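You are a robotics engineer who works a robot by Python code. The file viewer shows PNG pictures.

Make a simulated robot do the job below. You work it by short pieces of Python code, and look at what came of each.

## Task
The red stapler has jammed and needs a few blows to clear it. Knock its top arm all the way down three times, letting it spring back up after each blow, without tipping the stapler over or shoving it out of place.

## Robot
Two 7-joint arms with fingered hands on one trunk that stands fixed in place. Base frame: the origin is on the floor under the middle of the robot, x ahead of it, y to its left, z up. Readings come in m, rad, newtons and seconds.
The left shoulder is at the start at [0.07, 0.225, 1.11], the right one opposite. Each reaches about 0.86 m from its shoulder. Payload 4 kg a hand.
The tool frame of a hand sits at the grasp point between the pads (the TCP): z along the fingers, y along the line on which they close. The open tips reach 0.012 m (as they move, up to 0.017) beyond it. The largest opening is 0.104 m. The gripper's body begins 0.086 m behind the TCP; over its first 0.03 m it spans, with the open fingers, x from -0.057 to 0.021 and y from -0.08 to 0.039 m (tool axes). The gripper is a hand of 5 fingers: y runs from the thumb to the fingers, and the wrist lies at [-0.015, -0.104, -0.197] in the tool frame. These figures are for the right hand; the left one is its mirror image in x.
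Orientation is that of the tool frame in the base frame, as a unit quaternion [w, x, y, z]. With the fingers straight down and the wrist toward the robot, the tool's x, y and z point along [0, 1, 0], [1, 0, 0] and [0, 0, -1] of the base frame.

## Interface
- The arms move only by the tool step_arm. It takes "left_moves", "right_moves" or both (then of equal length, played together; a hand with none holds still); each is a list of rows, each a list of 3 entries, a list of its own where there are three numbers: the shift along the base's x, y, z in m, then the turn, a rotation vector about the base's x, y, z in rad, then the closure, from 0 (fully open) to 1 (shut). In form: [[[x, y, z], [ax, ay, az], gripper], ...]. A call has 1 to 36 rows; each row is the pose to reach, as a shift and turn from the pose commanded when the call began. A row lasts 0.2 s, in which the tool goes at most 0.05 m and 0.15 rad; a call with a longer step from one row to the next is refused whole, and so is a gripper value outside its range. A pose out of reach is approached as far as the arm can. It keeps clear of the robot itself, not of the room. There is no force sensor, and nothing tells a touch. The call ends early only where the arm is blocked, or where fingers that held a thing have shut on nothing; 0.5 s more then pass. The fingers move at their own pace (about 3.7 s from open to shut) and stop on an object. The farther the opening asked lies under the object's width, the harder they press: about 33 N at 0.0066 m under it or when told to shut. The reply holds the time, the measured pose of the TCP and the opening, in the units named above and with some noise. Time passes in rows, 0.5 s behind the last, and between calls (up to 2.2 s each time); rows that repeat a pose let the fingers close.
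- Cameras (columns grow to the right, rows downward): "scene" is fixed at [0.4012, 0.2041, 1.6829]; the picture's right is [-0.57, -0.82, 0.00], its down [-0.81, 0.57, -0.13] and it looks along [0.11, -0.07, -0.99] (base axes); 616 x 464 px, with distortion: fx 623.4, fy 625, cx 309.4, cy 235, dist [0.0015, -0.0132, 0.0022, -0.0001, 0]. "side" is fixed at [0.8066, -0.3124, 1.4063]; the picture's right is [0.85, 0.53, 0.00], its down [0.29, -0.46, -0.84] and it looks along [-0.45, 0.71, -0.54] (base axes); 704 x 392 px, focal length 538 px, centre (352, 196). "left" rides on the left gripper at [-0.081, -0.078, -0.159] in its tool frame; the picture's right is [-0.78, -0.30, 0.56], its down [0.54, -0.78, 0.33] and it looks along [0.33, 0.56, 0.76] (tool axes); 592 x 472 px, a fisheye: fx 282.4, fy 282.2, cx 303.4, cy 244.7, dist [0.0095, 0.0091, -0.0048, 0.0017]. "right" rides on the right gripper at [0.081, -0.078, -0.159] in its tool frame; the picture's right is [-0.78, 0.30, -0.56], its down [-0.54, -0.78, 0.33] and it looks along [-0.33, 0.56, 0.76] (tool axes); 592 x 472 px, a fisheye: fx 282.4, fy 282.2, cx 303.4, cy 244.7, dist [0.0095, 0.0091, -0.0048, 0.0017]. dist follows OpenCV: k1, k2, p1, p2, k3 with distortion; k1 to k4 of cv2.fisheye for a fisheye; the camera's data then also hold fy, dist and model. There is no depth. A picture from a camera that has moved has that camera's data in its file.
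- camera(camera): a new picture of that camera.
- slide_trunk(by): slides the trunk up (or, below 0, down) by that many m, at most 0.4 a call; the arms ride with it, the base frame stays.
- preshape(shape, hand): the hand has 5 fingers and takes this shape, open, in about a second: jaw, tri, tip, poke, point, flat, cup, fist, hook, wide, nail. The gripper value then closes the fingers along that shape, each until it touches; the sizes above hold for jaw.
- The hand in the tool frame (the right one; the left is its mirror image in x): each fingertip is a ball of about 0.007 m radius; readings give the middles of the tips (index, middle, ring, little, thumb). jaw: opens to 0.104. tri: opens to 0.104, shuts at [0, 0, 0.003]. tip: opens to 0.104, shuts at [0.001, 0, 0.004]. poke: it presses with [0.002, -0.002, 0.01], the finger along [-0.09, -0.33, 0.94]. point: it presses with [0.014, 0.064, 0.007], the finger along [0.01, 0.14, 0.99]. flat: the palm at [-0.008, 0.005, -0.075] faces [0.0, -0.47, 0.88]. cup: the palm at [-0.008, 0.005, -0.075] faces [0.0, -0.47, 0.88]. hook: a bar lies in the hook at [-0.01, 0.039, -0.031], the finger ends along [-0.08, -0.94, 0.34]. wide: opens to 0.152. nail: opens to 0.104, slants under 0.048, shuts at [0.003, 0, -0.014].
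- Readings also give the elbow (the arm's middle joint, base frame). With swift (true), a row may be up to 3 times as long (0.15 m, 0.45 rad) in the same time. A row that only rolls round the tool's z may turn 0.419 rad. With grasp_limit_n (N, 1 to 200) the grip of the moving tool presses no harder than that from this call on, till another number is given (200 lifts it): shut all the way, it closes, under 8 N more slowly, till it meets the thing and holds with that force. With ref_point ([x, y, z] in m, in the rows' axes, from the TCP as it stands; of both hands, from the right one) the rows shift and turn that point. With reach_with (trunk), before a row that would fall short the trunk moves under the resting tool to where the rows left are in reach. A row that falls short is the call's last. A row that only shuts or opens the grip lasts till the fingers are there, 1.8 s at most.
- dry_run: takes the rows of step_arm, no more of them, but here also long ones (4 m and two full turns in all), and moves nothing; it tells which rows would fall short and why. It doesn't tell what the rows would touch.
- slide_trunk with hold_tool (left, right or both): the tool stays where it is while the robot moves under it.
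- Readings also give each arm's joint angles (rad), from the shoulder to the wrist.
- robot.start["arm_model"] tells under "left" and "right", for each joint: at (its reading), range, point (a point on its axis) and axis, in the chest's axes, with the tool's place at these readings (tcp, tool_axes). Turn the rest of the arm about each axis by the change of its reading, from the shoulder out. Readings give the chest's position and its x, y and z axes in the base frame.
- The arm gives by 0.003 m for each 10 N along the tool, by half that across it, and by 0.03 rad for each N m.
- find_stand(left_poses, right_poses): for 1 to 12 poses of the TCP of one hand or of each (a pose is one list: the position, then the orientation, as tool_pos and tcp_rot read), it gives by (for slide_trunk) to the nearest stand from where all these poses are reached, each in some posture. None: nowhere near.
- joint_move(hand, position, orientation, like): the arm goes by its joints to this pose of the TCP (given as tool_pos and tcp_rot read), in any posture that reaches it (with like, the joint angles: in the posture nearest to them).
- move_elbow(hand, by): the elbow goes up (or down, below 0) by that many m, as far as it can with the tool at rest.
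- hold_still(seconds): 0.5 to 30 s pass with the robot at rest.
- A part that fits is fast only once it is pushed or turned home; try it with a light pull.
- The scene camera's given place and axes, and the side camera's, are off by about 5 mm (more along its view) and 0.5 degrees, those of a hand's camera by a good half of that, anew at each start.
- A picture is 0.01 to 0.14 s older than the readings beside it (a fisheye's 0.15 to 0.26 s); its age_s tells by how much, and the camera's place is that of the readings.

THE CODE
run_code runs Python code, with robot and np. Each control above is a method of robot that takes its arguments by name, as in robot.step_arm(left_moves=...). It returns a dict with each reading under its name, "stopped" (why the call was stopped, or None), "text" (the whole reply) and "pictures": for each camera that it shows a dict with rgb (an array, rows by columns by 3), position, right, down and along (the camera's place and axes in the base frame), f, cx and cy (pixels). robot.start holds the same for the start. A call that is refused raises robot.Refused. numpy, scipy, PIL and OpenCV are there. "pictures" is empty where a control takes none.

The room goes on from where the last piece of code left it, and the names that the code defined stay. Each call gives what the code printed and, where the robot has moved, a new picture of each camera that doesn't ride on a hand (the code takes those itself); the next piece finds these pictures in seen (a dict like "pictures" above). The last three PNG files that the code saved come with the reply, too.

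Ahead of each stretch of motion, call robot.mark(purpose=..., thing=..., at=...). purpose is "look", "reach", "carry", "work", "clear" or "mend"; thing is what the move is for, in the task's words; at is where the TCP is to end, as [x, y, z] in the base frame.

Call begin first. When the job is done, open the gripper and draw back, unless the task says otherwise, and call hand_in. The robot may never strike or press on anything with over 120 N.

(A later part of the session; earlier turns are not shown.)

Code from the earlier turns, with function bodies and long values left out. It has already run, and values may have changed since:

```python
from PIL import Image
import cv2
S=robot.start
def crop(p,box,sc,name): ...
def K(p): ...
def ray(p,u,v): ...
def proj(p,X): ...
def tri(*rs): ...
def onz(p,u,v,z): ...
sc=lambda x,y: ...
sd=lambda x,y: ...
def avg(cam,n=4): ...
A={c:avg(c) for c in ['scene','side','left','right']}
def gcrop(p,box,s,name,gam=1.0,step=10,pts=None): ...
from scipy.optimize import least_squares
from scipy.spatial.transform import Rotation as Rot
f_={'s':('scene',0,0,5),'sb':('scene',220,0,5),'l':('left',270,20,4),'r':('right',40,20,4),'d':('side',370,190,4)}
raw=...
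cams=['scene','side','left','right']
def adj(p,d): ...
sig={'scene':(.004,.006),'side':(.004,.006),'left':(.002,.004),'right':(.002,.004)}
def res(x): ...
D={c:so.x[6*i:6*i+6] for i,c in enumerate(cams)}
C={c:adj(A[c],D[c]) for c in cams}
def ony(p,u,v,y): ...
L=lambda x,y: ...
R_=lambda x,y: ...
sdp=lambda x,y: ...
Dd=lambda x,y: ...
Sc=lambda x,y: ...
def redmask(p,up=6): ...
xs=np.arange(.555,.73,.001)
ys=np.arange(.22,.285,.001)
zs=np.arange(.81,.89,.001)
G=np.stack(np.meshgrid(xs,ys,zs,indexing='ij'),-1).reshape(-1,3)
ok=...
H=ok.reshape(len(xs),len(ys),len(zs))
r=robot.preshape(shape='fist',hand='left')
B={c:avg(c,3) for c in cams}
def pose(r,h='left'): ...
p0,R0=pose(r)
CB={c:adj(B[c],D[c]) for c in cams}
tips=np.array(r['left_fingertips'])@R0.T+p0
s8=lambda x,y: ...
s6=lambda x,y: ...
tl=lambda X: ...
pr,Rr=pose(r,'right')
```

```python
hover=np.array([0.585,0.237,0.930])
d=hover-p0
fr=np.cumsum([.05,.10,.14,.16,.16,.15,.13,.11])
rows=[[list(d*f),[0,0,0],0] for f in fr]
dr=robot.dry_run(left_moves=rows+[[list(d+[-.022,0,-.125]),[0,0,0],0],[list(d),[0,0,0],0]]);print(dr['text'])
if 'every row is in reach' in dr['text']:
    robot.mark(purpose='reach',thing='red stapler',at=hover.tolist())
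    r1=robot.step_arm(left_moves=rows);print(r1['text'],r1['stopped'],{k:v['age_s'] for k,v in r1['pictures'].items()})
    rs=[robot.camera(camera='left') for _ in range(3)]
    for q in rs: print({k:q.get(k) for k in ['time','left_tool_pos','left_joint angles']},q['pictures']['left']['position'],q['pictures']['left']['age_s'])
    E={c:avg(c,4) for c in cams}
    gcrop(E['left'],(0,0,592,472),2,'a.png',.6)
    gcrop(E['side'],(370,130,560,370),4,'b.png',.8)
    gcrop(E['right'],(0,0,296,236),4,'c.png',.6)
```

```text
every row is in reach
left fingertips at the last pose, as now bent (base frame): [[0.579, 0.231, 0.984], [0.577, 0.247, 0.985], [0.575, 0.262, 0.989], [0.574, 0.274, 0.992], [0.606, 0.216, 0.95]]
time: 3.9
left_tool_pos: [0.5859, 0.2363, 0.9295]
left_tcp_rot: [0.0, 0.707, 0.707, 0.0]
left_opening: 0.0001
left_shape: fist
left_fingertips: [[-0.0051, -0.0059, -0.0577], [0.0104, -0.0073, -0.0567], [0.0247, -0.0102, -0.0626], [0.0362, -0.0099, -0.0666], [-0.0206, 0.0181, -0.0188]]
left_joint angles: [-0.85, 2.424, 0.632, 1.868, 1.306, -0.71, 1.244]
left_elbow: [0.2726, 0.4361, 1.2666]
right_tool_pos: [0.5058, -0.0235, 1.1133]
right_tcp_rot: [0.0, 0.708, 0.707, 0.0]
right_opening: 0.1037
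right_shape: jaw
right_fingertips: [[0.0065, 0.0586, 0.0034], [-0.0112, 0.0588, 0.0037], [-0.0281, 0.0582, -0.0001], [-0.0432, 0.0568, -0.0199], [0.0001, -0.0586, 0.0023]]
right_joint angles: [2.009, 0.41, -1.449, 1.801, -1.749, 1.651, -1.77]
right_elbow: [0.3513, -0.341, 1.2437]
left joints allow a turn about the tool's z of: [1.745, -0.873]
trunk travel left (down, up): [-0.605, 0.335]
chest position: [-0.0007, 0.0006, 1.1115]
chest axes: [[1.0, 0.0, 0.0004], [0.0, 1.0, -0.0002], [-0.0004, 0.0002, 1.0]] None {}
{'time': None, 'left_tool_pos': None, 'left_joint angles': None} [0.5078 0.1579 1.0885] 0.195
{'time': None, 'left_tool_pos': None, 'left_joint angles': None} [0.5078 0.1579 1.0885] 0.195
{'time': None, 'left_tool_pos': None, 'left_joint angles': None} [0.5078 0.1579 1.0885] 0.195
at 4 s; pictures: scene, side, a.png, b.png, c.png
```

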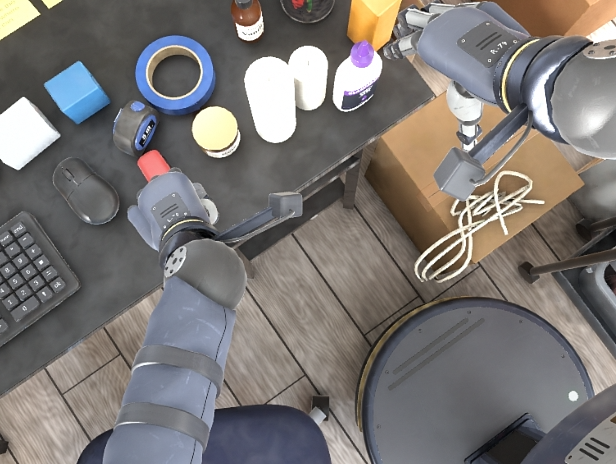

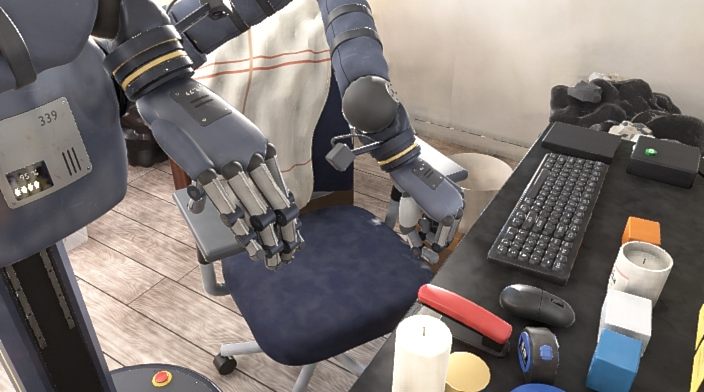

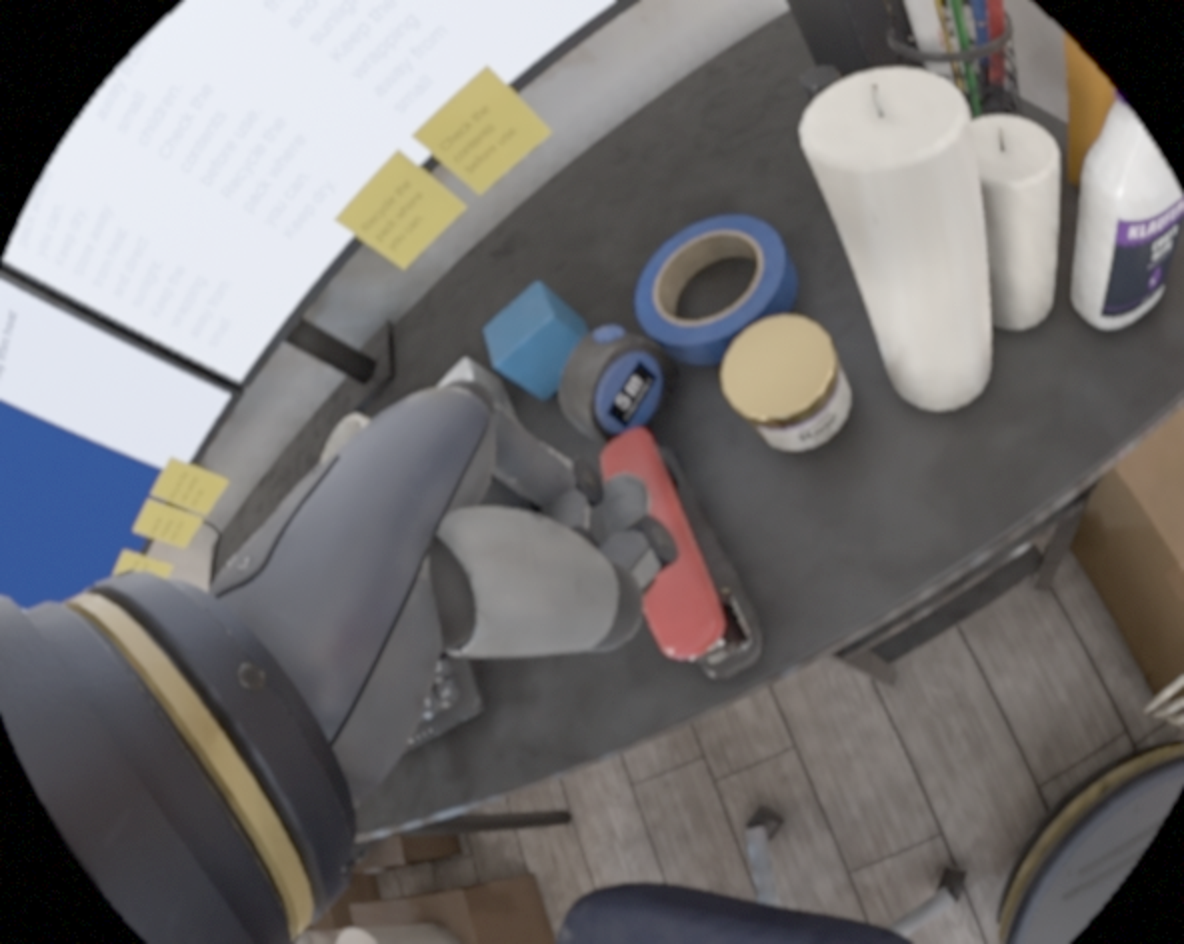

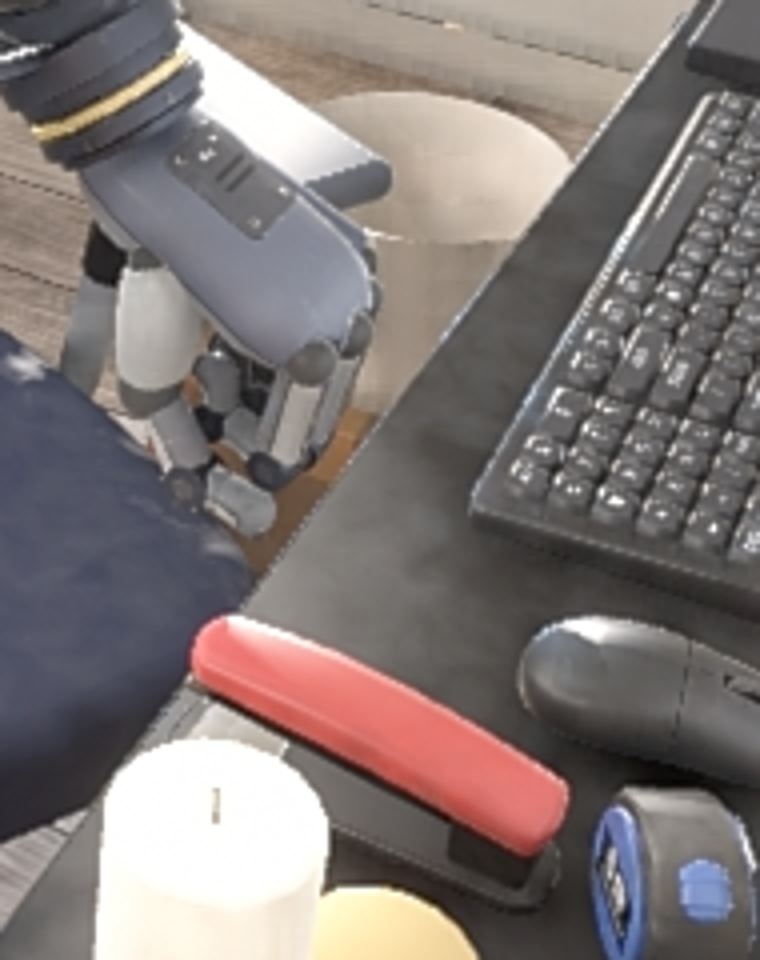

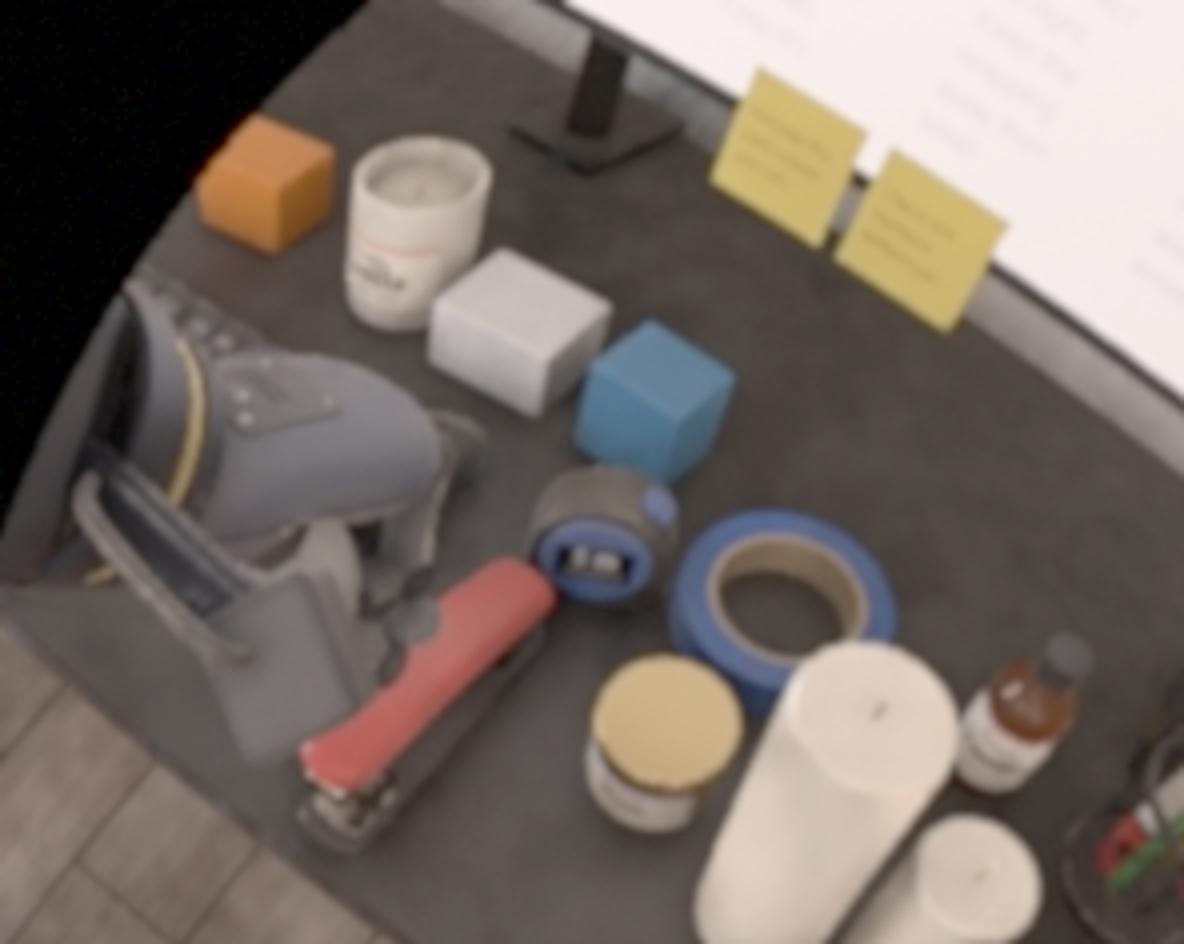

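```python
for dz in (-.125,-.14,-.16,-.2):
    print(dz,robot.dry_run(left_moves=[[[-.01,0,dz/2],[0,0,0],0],[[-.02,0,dz],[0,0,0],0]])['text'])
M=S['arm_model']['left']
def fk(q):
    T=np.eye(4)
    for i in range(7):
        Rm=Rot.from_rotvec(np.array(M['axis'][i])*(q[i]-M['at'][i])).as_matrix();pt=np.array(M['point'][i])
        Ti=np.eye(4);Ti[:3,:3]=Rm;Ti[:3,3]=pt-Rm@pt;T=T@Ti
    return T[:3,:3]@M['tcp']+T[:3,3],T[:3,:3]
q1=np.array(r1['left_joint angles']);pa,Ra=fk(q1);print(pa+r1['chest position'])
lo,hi=np.array(M['range']).T
q=q1.copy()
for dz in np.arange(-.025,-.18,-.025):
    qq=q.copy()
    s_=least_squares(lambda q:np.r_[(fk(q)[0]-pa-[dz*.16,0,dz])*1e3,Rot.from_matrix(fk(q)[1]@Ra.T).as_rotvec()*300,(q-qq)],q,bounds=(lo,hi));q=s_.x
    print(round(dz,3),q.round(3),np.abs(s_.fun[:6]).max().round(3))
gcrop(E['left'],(150,20,550,250),3,'a.png',.6)
gcrop(E['left'],(280,200,400,350),8,'b.png',.5)
gcrop(E['side'],(390,195,475,275),12,'c.png',.6)
```

```text
-0.125 every row is in reach
left fingertips at the last pose, as now bent (base frame): [[0.56, 0.232, 0.863], [0.558, 0.247, 0.862], [0.555, 0.262, 0.867], [0.555, 0.274, 0.872], [0.583, 0.217, 0.824]]
-0.14 every row is in reach
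left fingertips at the last pose, as now bent (base frame): [[0.56, 0.232, 0.848], [0.558, 0.247, 0.847], [0.555, 0.262, 0.852], [0.555, 0.274, 0.857], [0.583, 0.217, 0.809]]
-0.16 every row is in reach
left fingertips at the last pose, as now bent (base frame): [[0.56, 0.232, 0.828], [0.558, 0.247, 0.827], [0.555, 0.262, 0.832], [0.555, 0.274, 0.837], [0.583, 0.217, 0.789]]
-0.2 left hand would fall short: row 2 (row 2: joint 1, 2 at its end (1 is at the shoulder); short by 0.037 m and 0.0 rad; another posture of the arm reaches the last pose; with reach_with the robot looks for a place from which the rows are in reach)
left fingertips at the last pose, as now bent (base frame): [[0.56, 0.232, 0.788], [0.558, 0.247, 0.787], [0.555, 0.262, 0.792], [0.555, 0.274, 0.797], [0.583, 0.217, 0.749]]
[0.58505949 0.23656325 0.92996167]
-0.025 [-0.902  2.419  0.626  1.885  1.205 -0.695  1.326] 0.001
-0.05 [-0.962  2.412  0.627  1.896  1.103 -0.688  1.404] 0.001
-0.075 [-1.027  2.406  0.634  1.9    1.003 -0.687  1.477] 0.001
-0.1 [-1.097  2.4    0.645  1.898  0.906 -0.69   1.544] 0.001
-0.125 [-1.152  2.414  0.629  1.89   0.81  -0.676  1.631] 0.001
-0.15 [-1.152  2.502  0.513  1.875  0.683 -0.609  1.832] 0.004
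-0.175 [-1.152  2.566  0.413  1.872  0.543 -0.559  2.029] 6.214
at 4 s; pictures: scene, side, a.png, b.png, c.png
```

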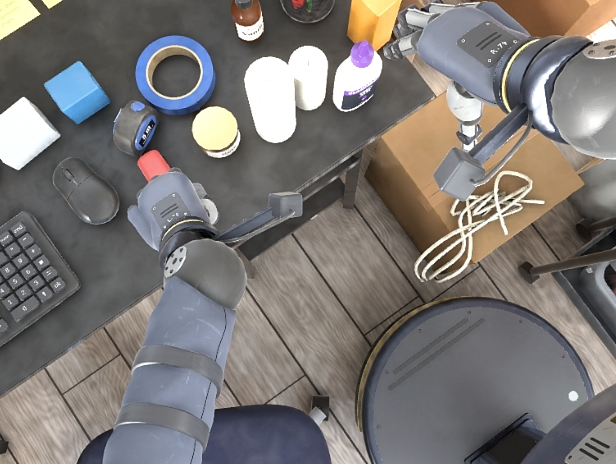

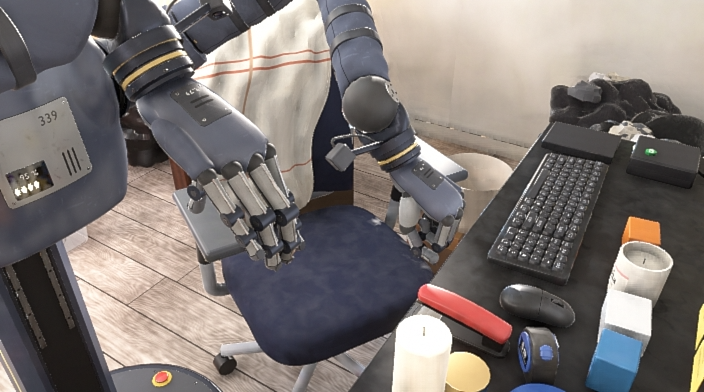

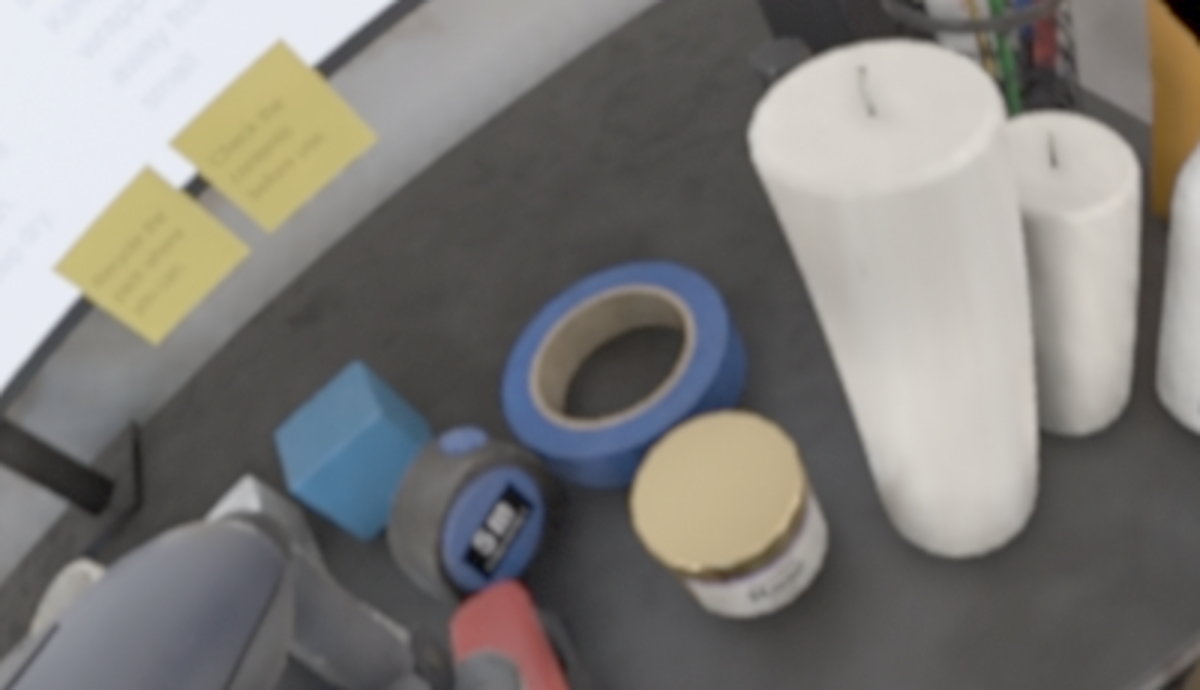

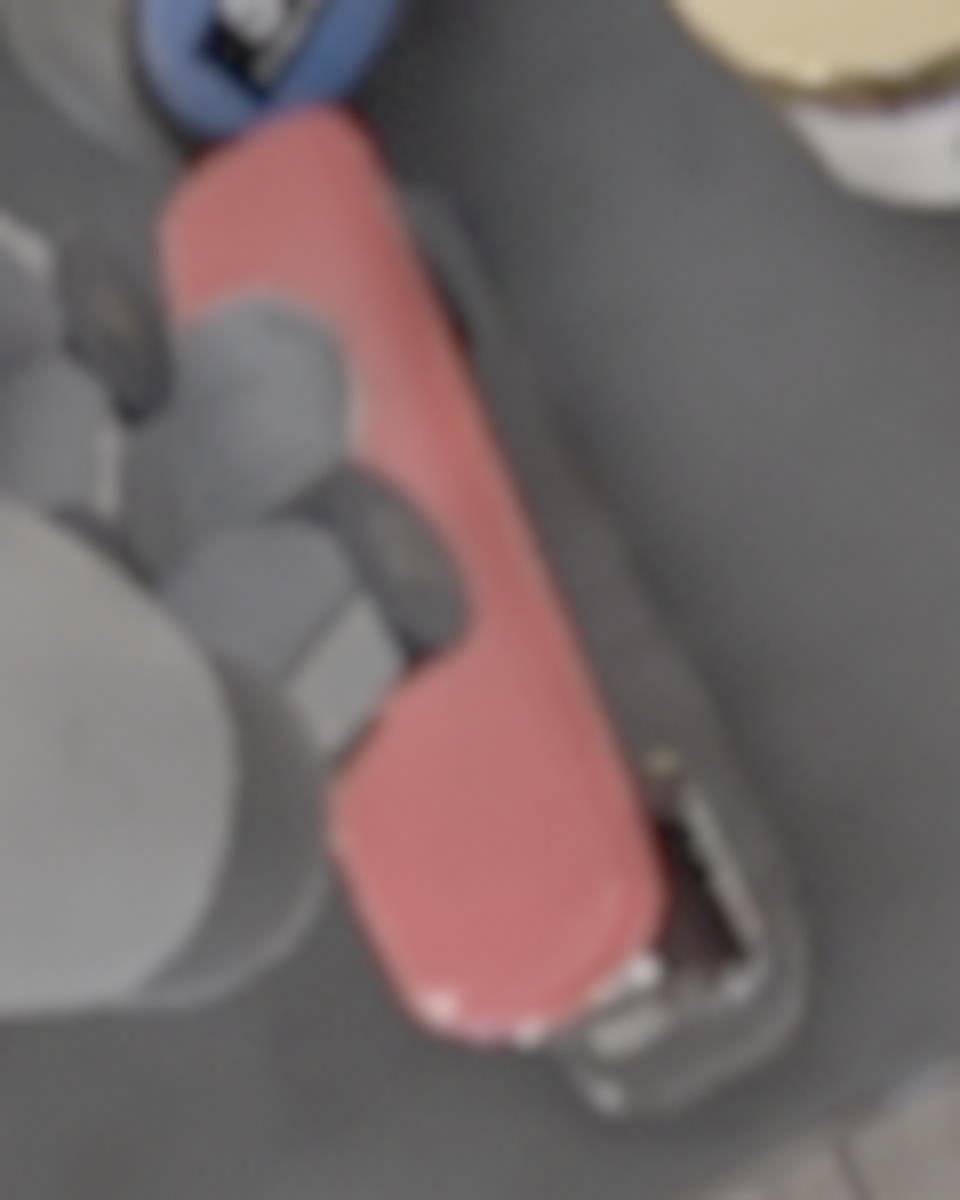

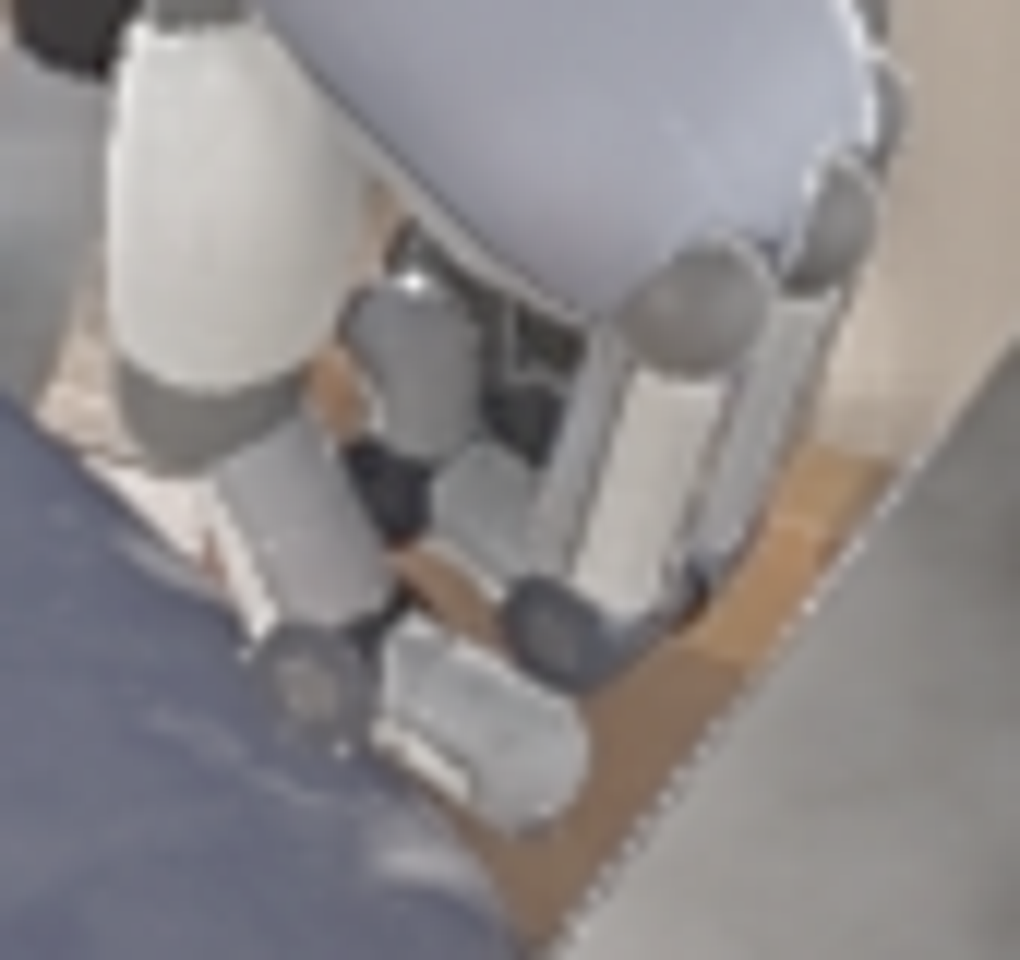

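```python
A['left2']=E['left']
f_.update({'m':('left2',150,20,3),'mb':('left2',280,200,8),'dc':('side',390,195,12),'s8':('scene',120,130,8),'d10':('side',405,275,10),'l12':('left',350,135,12),'r12':('right',60,130,12),'rc':('right',0,0,4)})
add={'bFR':(357,359),'bFL':(271,436),'bNL':(288,488),'bNR':(384,413),'bNLb':(368,543),'wFR':(249,474),'lid':(717,489),'tape':(614,356),'wick':(873,116),'wick2':(1055,168),'n1':(251,251),'n2':(271,235),'n3':(380,138),'n4':(280,37),'btn':(463,438)}
for n,v in add.items(): raw[n]['m']=v
raw['anvNR']=dict(s8=(728,820),l12=(805,820),r12=(345,950),mb=(755,985))
raw['nose']=dict(s8=(620,815),d10=(175,150),l12=(655,695),r12=(265,735),mb=(548,975))
raw['rear']=dict(s8=(210,195),d10=(1030,580),l12=(262,190),r12=(880,160),mb=(243,143))
raw['iPIPface']=dict(mb=(115,320),dc=(555,635))
raw['tIPface']=dict(mb=(400,555),dc=(308,690))
obs={n:[(f_[k][0],f_[k][1]+x/f_[k][3]-.5,f_[k][2]+y/f_[k][3]-.5) for k,(x,y) in o.items()] for n,o in raw.items()}
names=list(obs);cams2=cams+['left2']
X0=np.array([tri(*[ray(A[c],u,v) for c,u,v in obs[n]])[0] for n in names])
sig['left2']=(.0005,.0015)
def getC(x):
    dd={c:x[6*i:6*i+6] for i,c in enumerate(cams2)};dd['left2']=dd['left2']+dd['left']
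    return {c:adj(A[c],dd[c]) for c in cams2},dd
def res(x):
    C,_=getC(x);X=x[30:].reshape(-1,3);r=[]
    for n,Xn in zip(names,X):
        for c,u,v in obs[n]: r+=list((proj(C[c],Xn)[0]-[u,v])/.6)
    for i,c in enumerate(cams2): r+=list(x[6*i:6*i+3]/sig[c][0])+list(x[6*i+3:6*i+6]/sig[c][1])
    return np.array(r)
so=least_squares(res,np.r_[np.zeros(30),X0.ravel()],x_scale=.001,loss='soft_l1',f_scale=2)
C,D=getC(so.x);print(so.cost,len(so.fun))
for c in cams2:print(c,D[c].round(4))
cov=np.linalg.inv(so.jac.T@so.jac);sdv=np.sqrt(np.diag(cov))[30:].reshape(-1,3)
XX=dict(zip(names,so.x[30:].reshape(-1,3)))
for n,s_ in zip(names,sdv):
    if n in('anvNR','nose','rear','iPIPface','tIPface','desk','bNRb','bNLb','wNRb'):print(n,XX[n].round(4),s_.round(4))
p1,R1=pose(r1)
tl=lambda X:((X-p1)@R1).round(4)
print('tool: iPIP face',tl(XX['iPIPface']),'thumb IP face',tl(XX['tIPface']))
for x in (.001,.003): print('mPIP face',tl(ony(C['side'],390+672/12-.5,195+585/12-.5,p1[1]+x)))
tl0=lambda X:((X-p0)@R0).round(4)
for n,(a,b),x in [('i',(372,725),-.017),('m',(535,715),.002),('r',(635,580),.02)]: print(n,tl0(ony(C['side'],340+a/16-.5,30+b/16-.5,p0[1]+x)))
yc=XX['nose'][1]
for n,(x,y),yy in [('mag bottom front',(135,265),-.011),('mag bottom rear',(775,603),-.011),('far shoulder',(400,143),.012),('far shoulder',(500,180),.012),('near shoulder',(300,262),-.015),('near shoulder',(400,305),-.015),('cap low',(300,335),-.017),('anvil FR',(345,452),-.012)]:
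    print(n,ony(C['side'],*sdp(x,y),yc+yy))
print('scene edges',onz(C['scene'],*sc(455,760),.857),onz(C['scene'],*sc(632,640),.850))
print('left2 edges',onz(C['left2'],280+332/8-.5,200+830/8-.5,.859),onz(C['left2'],280+615/8-.5,200+720/8-.5,.847))
```

```text
49.07874043537434 244
scene [-0.0029 -0.0056  0.0008 -0.0098  0.0001  0.0018]
side [ 0.0007  0.0001  0.0003  0.0003 -0.0009  0.0037]
left [-0.0003  0.0012  0.0003  0.004   0.0064 -0.0009]
right [ 0.0008  0.     -0.0006  0.0004 -0.0003 -0.001 ]
left2 [-0.0003  0.0011  0.0006  0.0028  0.0066 -0.0007]
bNRb [0.8218 0.2505 0.8027] [0.0023 0.0022 0.0029]
bNLb [0.8214 0.3084 0.8008] [0.0027 0.0022 0.0033]
wNRb [0.8194 0.336  0.804 ] [0.0029 0.0023 0.0037]
desk [ 0.5594 -0.1478  0.8007] [0.0023 0.003  0.0047]
anvNR [0.5749 0.2375 0.8117] [0.0019 0.0019 0.0031]
nose [0.5775 0.2482 0.8549] [0.0018 0.0019 0.0024]
rear [0.7113 0.2472 0.842 ] [0.002  0.0019 0.0024]
iPIPface [0.6035 0.2177 0.9653] [0.0018 0.0018 0.0021]
tIPface [0.5797 0.208  0.9547] [0.0017 0.0017 0.0022]
tool: iPIP face [-0.0186  0.0176 -0.0358] thumb IP face [-0.0283 -0.0062 -0.0252]
mPIP face [ 0.001   0.0234 -0.0326]
mPIP face [ 0.003   0.0227 -0.031 ]
i [-0.0171  0.0205 -0.0343]
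m [ 0.0019  0.0267 -0.0306]
r [ 0.0199  0.0269 -0.0382]
mag bottom front [0.5776 0.2372 0.8405]
mag bottom rear [0.6792 0.2372 0.8276]
far shoulder [0.6079 0.2602 0.8618]
far shoulder [0.6236 0.2602 0.8624]
near shoulder [0.6047 0.2332 0.8583]
near shoulder [0.6203 0.2332 0.858 ]
cap low [0.6067 0.2312 0.8466]
anvil FR [0.6138 0.2362 0.8224]
scene edges [0.6008 0.2662 0.857 ] [0.6025 0.2309 0.85  ]
left2 edges [0.6045 0.2646 0.859 ] [0.6033 0.2306 0.847 ]
at 4 s; pictures: none, as the robot has not moved
```

```python
Z=[0,0,0]
mid=np.array([0,-.001,-.048]);bot=np.array([-.015,-.001,-.127])
robot.mark(purpose='work',thing="red stapler's top arm",at=(hover+bot).tolist())
rb=robot.step_arm(left_moves=[[mid.tolist(),Z,0],[bot.tolist(),Z,0]],swift=True)
F={c:robot.camera(camera=c)['pictures'][c] for c in ['side','left']}
base=(hover+bot) if rb['stopped'] is None else np.array(rb['left_tool_pos'])
top=hover+[0,-.001,0]
robot.mark(purpose='work',thing="red stapler's top arm",at=top.tolist())
ru=robot.step_arm(left_moves=[[(hover+mid-base).tolist(),Z,0],[(top-base).tolist(),Z,0]],swift=True)
print(rb['stopped'],rb['text']);print(ru['stopped'],ru['text'])
U={c:robot.camera(camera=c)['pictures'][c] for c in ['side','left']}
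gcrop(F['side'],(385,230,535,375),7,'a.png',.6)
gcrop(F['left'],(200,130,450,380),4,'b.png',.5)
gcrop(U['left'],(280,200,400,350),8,'c.png',.5)
```

```text
None time: 4.7
left_tool_pos: [0.5748, 0.2356, 0.8177]
left_tcp_rot: [0.009, 0.708, 0.706, 0.011]
left_opening: 0.0001
left_shape: fist
left_fingertips: [[-0.0051, -0.0059, -0.0577], [0.01, -0.0079, -0.0564], [0.0247, -0.0102, -0.0626], [0.0362, -0.0099, -0.0666], [-0.0206, 0.0181, -0.0188]]
left_joint angles: [-1.141, 2.423, 0.639, 1.873, 0.81, -0.677, 1.625]
left_elbow: [0.3107, 0.4313, 1.2022]
right_tool_pos: [0.5027, -0.025, 1.1153]
right_tcp_rot: [0.0, 0.708, 0.706, 0.002]
right_opening: 0.1037
right_shape: jaw
right_fingertips: [[0.0065, 0.0586, 0.0034], [-0.0112, 0.0588, 0.0037], [-0.0281, 0.0582, -0.0001], [-0.0432, 0.0568, -0.0199], [0.0001, -0.0586, 0.0023]]
right_joint angles: [2.007, 0.412, -1.449, 1.803, -1.749, 1.651, -1.768]
right_elbow: [0.3513, -0.341, 1.2437]
left joints allow a turn about the tool's z of: [0.524, -0.349]
trunk travel left (down, up): [-0.605, 0.335]
chest position: [-0.0036, -0.0018, 1.1132]
chest axes: [[1.0, 0.0001, 0.0038], [-0.0001, 1.0, 0.0013], [-0.0038, -0.0013, 1.0]]
None time: 6.2
left_tool_pos: [0.5875, 0.2349, 0.9289]
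left_tcp_rot: [0.0, 0.707, 0.707, -0.001]
left_opening: 0.0001
left_shape: fist
left_fingertips: [[-0.0051, -0.0059, -0.0577], [0.0101, -0.0075, -0.0566], [0.0247, -0.0102, -0.0626], [0.0362, -0.0099, -0.0666], [-0.0206, 0.0181, -0.0188]]
left_joint angles: [-0.867, 2.41, 0.665, 1.869, 1.295, -0.737, 1.241]
left_elbow: [0.2742, 0.4328, 1.2621]
right_tool_pos: [0.507, -0.0246, 1.1134]
right_tcp_rot: [-0.001, 0.708, 0.707, 0.0]
right_opening: 0.1037
right_shape: jaw
right_fingertips: [[0.0065, 0.0586, 0.0034], [-0.0112, 0.0588, 0.0037], [-0.0281, 0.0582, -0.0001], [-0.0432, 0.0568, -0.0199], [0.0001, -0.0586, 0.0023]]
right_joint angles: [2.011, 0.41, -1.447, 1.798, -1.745, 1.653, -1.772]
right_elbow: [0.3498, -0.3358, 1.2437]
left joints allow a turn about the tool's z of: [1.745, -0.873]
trunk travel left (down, up): [-0.605, 0.335]
chest position: [0.0005, 0.001, 1.1092]
chest axes: [[1.0, 0.0, -0.0004], [0.0, 1.0, -0.0002], [0.0004, 0.0002, 1.0]]
at 6 s; pictures: scene, side, a.png, b.png, c.png
```

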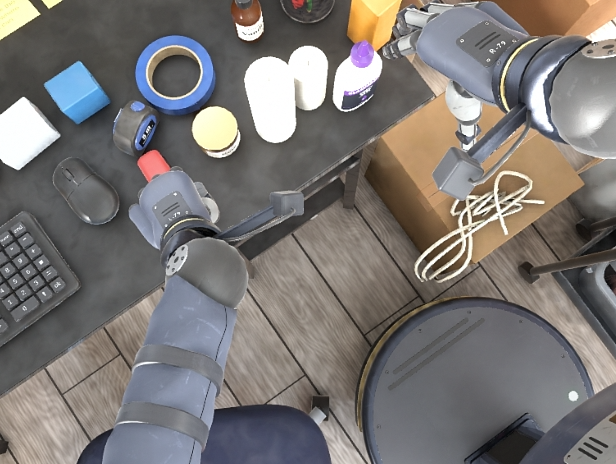

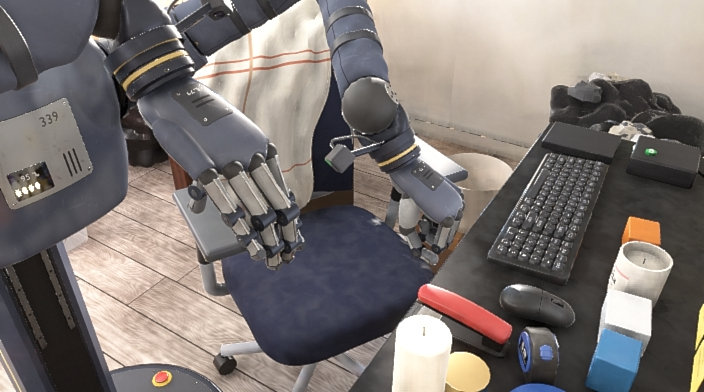

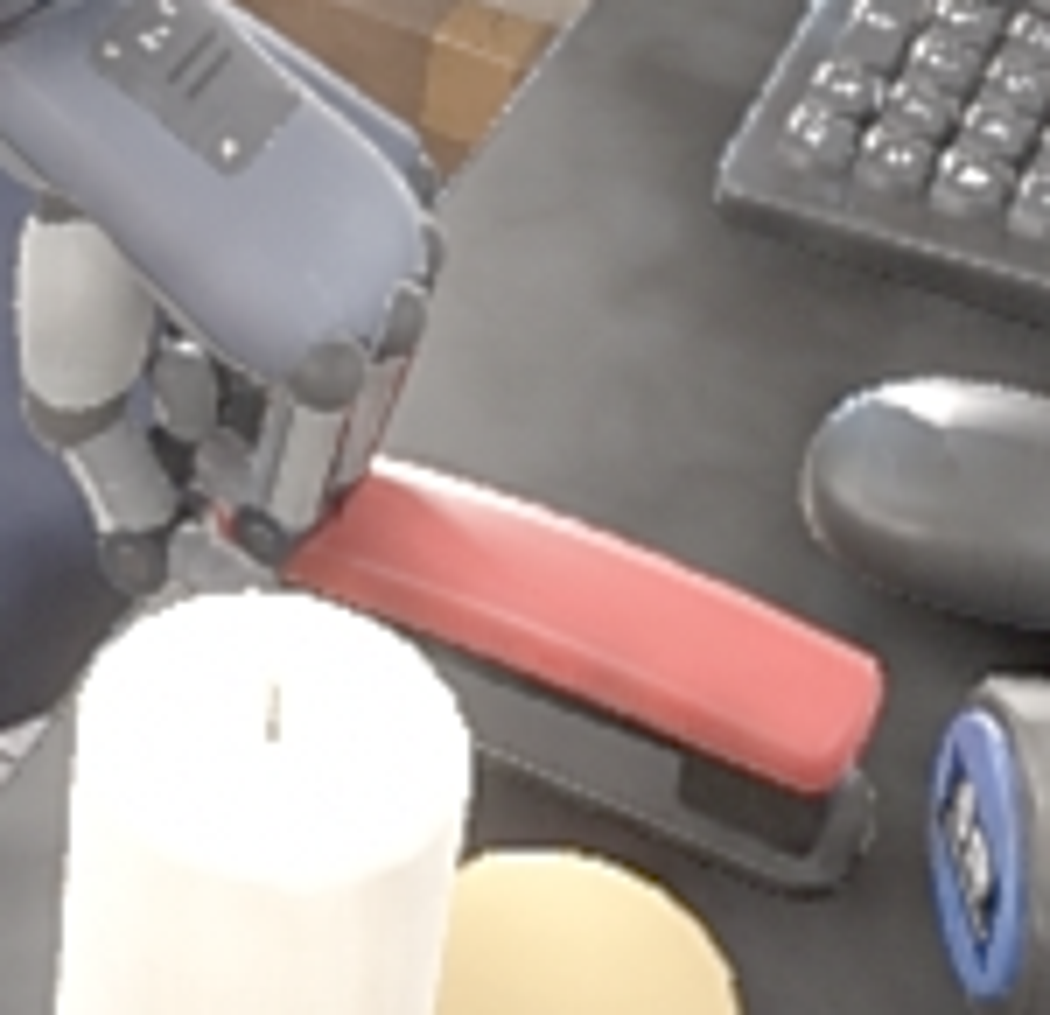

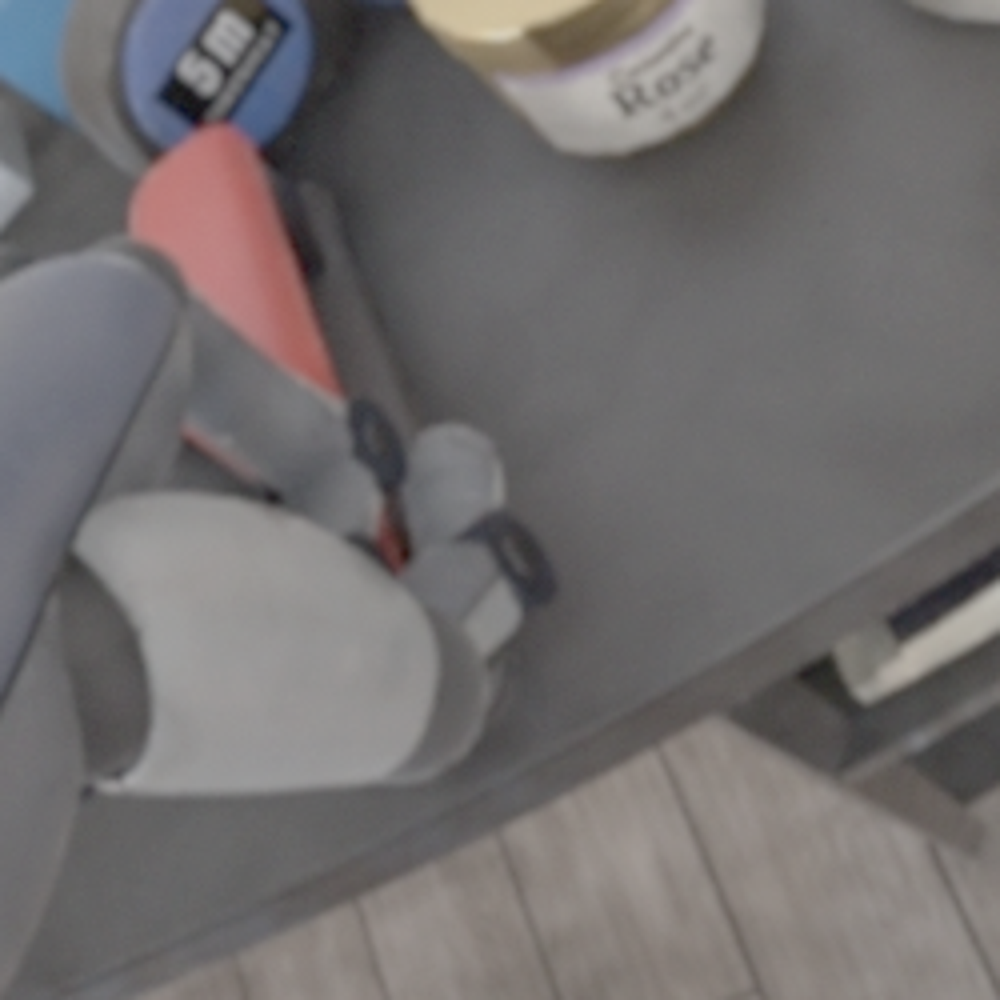

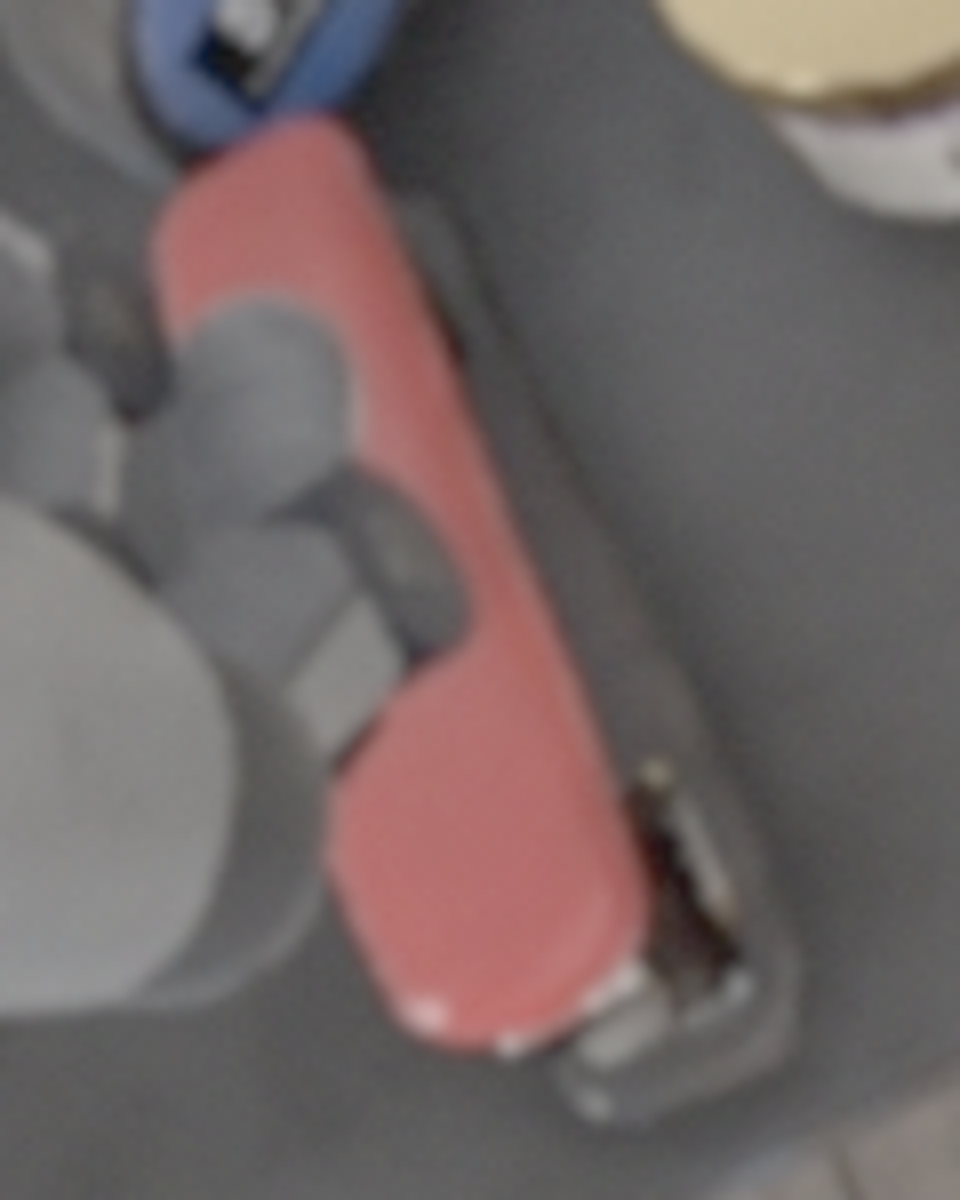

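```python
def edges(p,cols):
    a=p['rgb'].astype(float);out=[]
    for u in cols:
        col=a[280:350,u,0]
        red=(a[280:350,u,0]-a[280:350,u,1]>60)
        idx=np.nonzero(red)[0];v1=idx.max();v0=idx.min()
        th=(col[v1-2]+col[v1+1:v1+4].min())/2
        v=v1-2
        while col[v+1]>th:v+=1
        lo_=280+v+(col[v]-th)/(col[v]-col[v+1])
        th=170;v=v0+2
        while col[v-1]>th:v-=1
        hi_=280+v-(col[v]-th)/(col[v]-col[v-1])
        out.append((ony(C['side'],u,lo_,.231),ony(C['side'],u,hi_,.26)))
    return np.array(out)
fits={}
for n,p in [('rest',E['side']),('bottom',F['side']),('after',U['side'])]:
    e=edges(p,range(450,498,2));k=np.polyfit(e[:,0,0]-.6,e[:,0,2],1);k2=np.polyfit(e[:,1,0]-.6,e[:,1,2],1);fits[n]=k
    print(n,'lower edge angle',np.arctan(-k[0]).round(4),'z at x=.6',k[1].round(4),'upper',np.arctan(-k2[0]).round(4),k2[1].round(4))
a,b=fits['rest'],fits['bottom'];print('cross x',.6+(b[1]-a[1])/(a[0]-b[0]))
print({k:v['age_s'] for k,v in F.items()})
s7=lambda x,y:(385+x/7-.5,230+y/7-.5)
print('mag bottom',ony(C['side'],*s7(420,650),.237),ony(C['side'],*s7(680,752),.237))
im=Image.new('RGB',(1200,1400))
im.paste(gcrop(E['side'],(405,290,525,360),10,None,.5),(0,0));im.paste(gcrop(F['side'],(405,290,525,360),10,None,.5),(0,700));im.save('a.png')
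```

```text
rest lower edge angle 0.1578 z at x=.6 0.8497 upper 0.1683 0.8667
bottom lower edge angle 0.0058 z at x=.6 0.8343 upper 0.0191 0.8506
after lower edge angle 0.1585 z at x=.6 0.8498 upper 0.1704 0.8667
cross x 0.7008531580750954
{'side': 0.101, 'left': 0.205}
mag bottom [0.6224 0.237  0.821 ] [0.6793 0.237  0.8235]
at 6 s; pictures: a.png
```

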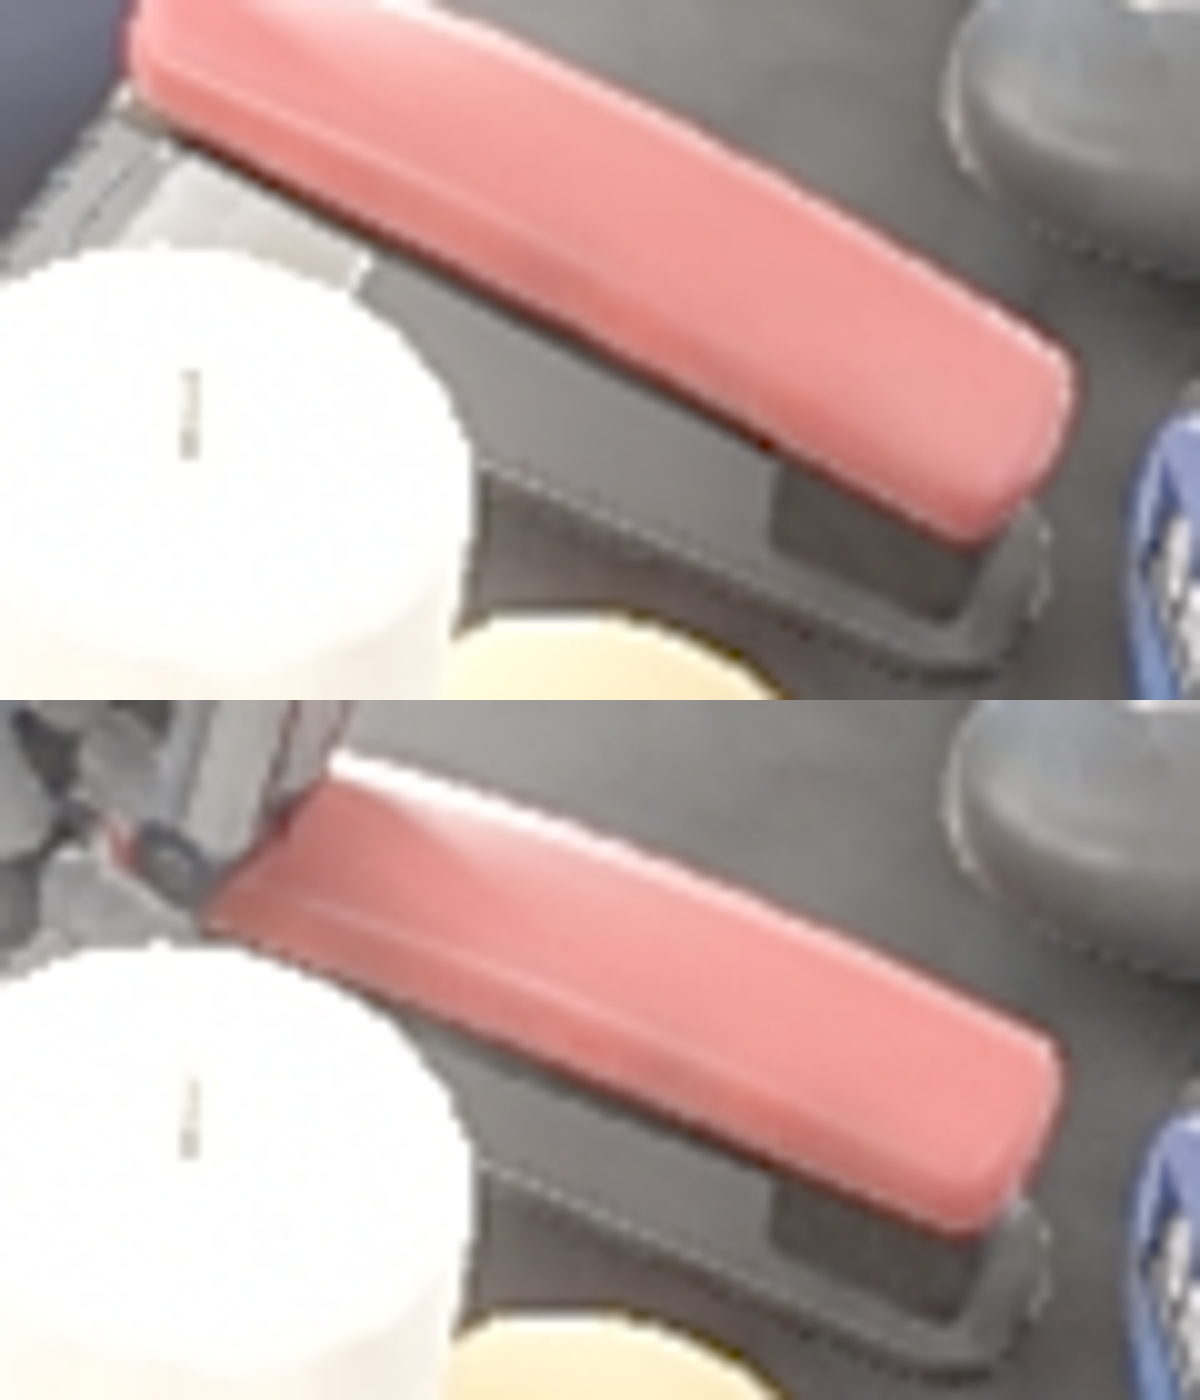

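```python
mid2=np.array([0,0,-.056]);bot2=np.array([-.0165,0,-.133])
robot.mark(purpose='work',thing="red stapler's top arm",at=(top+bot2).tolist())
rb2=robot.step_arm(left_moves=[[mid2.tolist(),Z,0],[bot2.tolist(),Z,0]],swift=True)
base=(top+bot2) if rb2['stopped'] is None else np.array(rb2['left_tool_pos'])
robot.mark(purpose='work',thing="red stapler's top arm",at=top.tolist())
ru2=robot.step_arm(left_moves=[[(top+mid2-base).tolist(),Z,0],[(top-base).tolist(),Z,0]],swift=True)
kn=np.array([.011,.023,-.0315])
for n,q in [('b1',rb),('b2',rb2),('u2',ru2)]:
    p,R=pose(q);Rc=np.array(q['chest axes']).T
    print(n,q['stopped'],q['time'],p,q['left_tcp_rot'],'knuckle',(p+R@kn).round(4),'fk',(Rc@fk(q['left_joint angles'])[0]+q['chest position']).round(4),q['left_joint angles'],q['chest axes'][0],q['left_fingertips'][1])
print(rb2['text'][-400:])
U={c:robot.camera(camera=c)['pictures'][c] for c in ['side','left']}
e=edges(U['side'],range(450,498,2));k=np.polyfit(e[:,0,0]-.6,e[:,0,2],1);print('after',np.arctan(-k[0]),k[1])
gcrop(U['left'],(280,200,400,350),6,'c.png',.5)
```

```text
b1 None 4.7 [0.5748 0.2356 0.8177] [0.009, 0.708, 0.706, 0.011] knuckle [0.5969 0.2464 0.8499] fk [0.575  0.2335 0.8196] [-1.141, 2.423, 0.639, 1.873, 0.81, -0.677, 1.625] [1.0, 0.0001, 0.0038] [0.01, -0.0079, -0.0564]
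b2 None 7.1 [0.571  0.2344 0.8167] [0.012, 0.707, 0.707, 0.017] knuckle [0.5927 0.2452 0.8492] fk [0.5703 0.2346 0.816 ] [-1.133, 2.433, 0.613, 1.885, 0.77, -0.674, 1.677] [1.0, 0.0001, 0.0052] [0.0094, -0.0074, -0.0568]
u2 None 8.1 [0.5844 0.2336 0.9274] [0.0, 0.707, 0.708, -0.002] knuckle [0.6075 0.2447 0.9588] fk [0.5812 0.2338 0.9273] [-0.84, 2.428, 0.625, 1.888, 1.29, -0.712, 1.272] [1.0, 0.0, -0.0014] [0.0093, -0.0072, -0.0577]
0432, 0.0568, -0.0199], [0.0001, -0.0586, 0.0023]]
right_joint angles: [2.007, 0.412, -1.449, 1.803, -1.749, 1.651, -1.768]
right_elbow: [0.3509, -0.3419, 1.2449]
left joints allow a turn about the tool's z of: [0.524, -0.349]
trunk travel left (down, up): [-0.605, 0.335]
chest position: [-0.0064, -0.0018, 1.1113]
chest axes: [[1.0, 0.0001, 0.0052], [-0.0001, 1.0, 0.0025], [-0.0052, -0.0025, 1.0]]
after 0.15500676597760712 0.8496030260260288
at 8 s; pictures: scene, side, c.png
```

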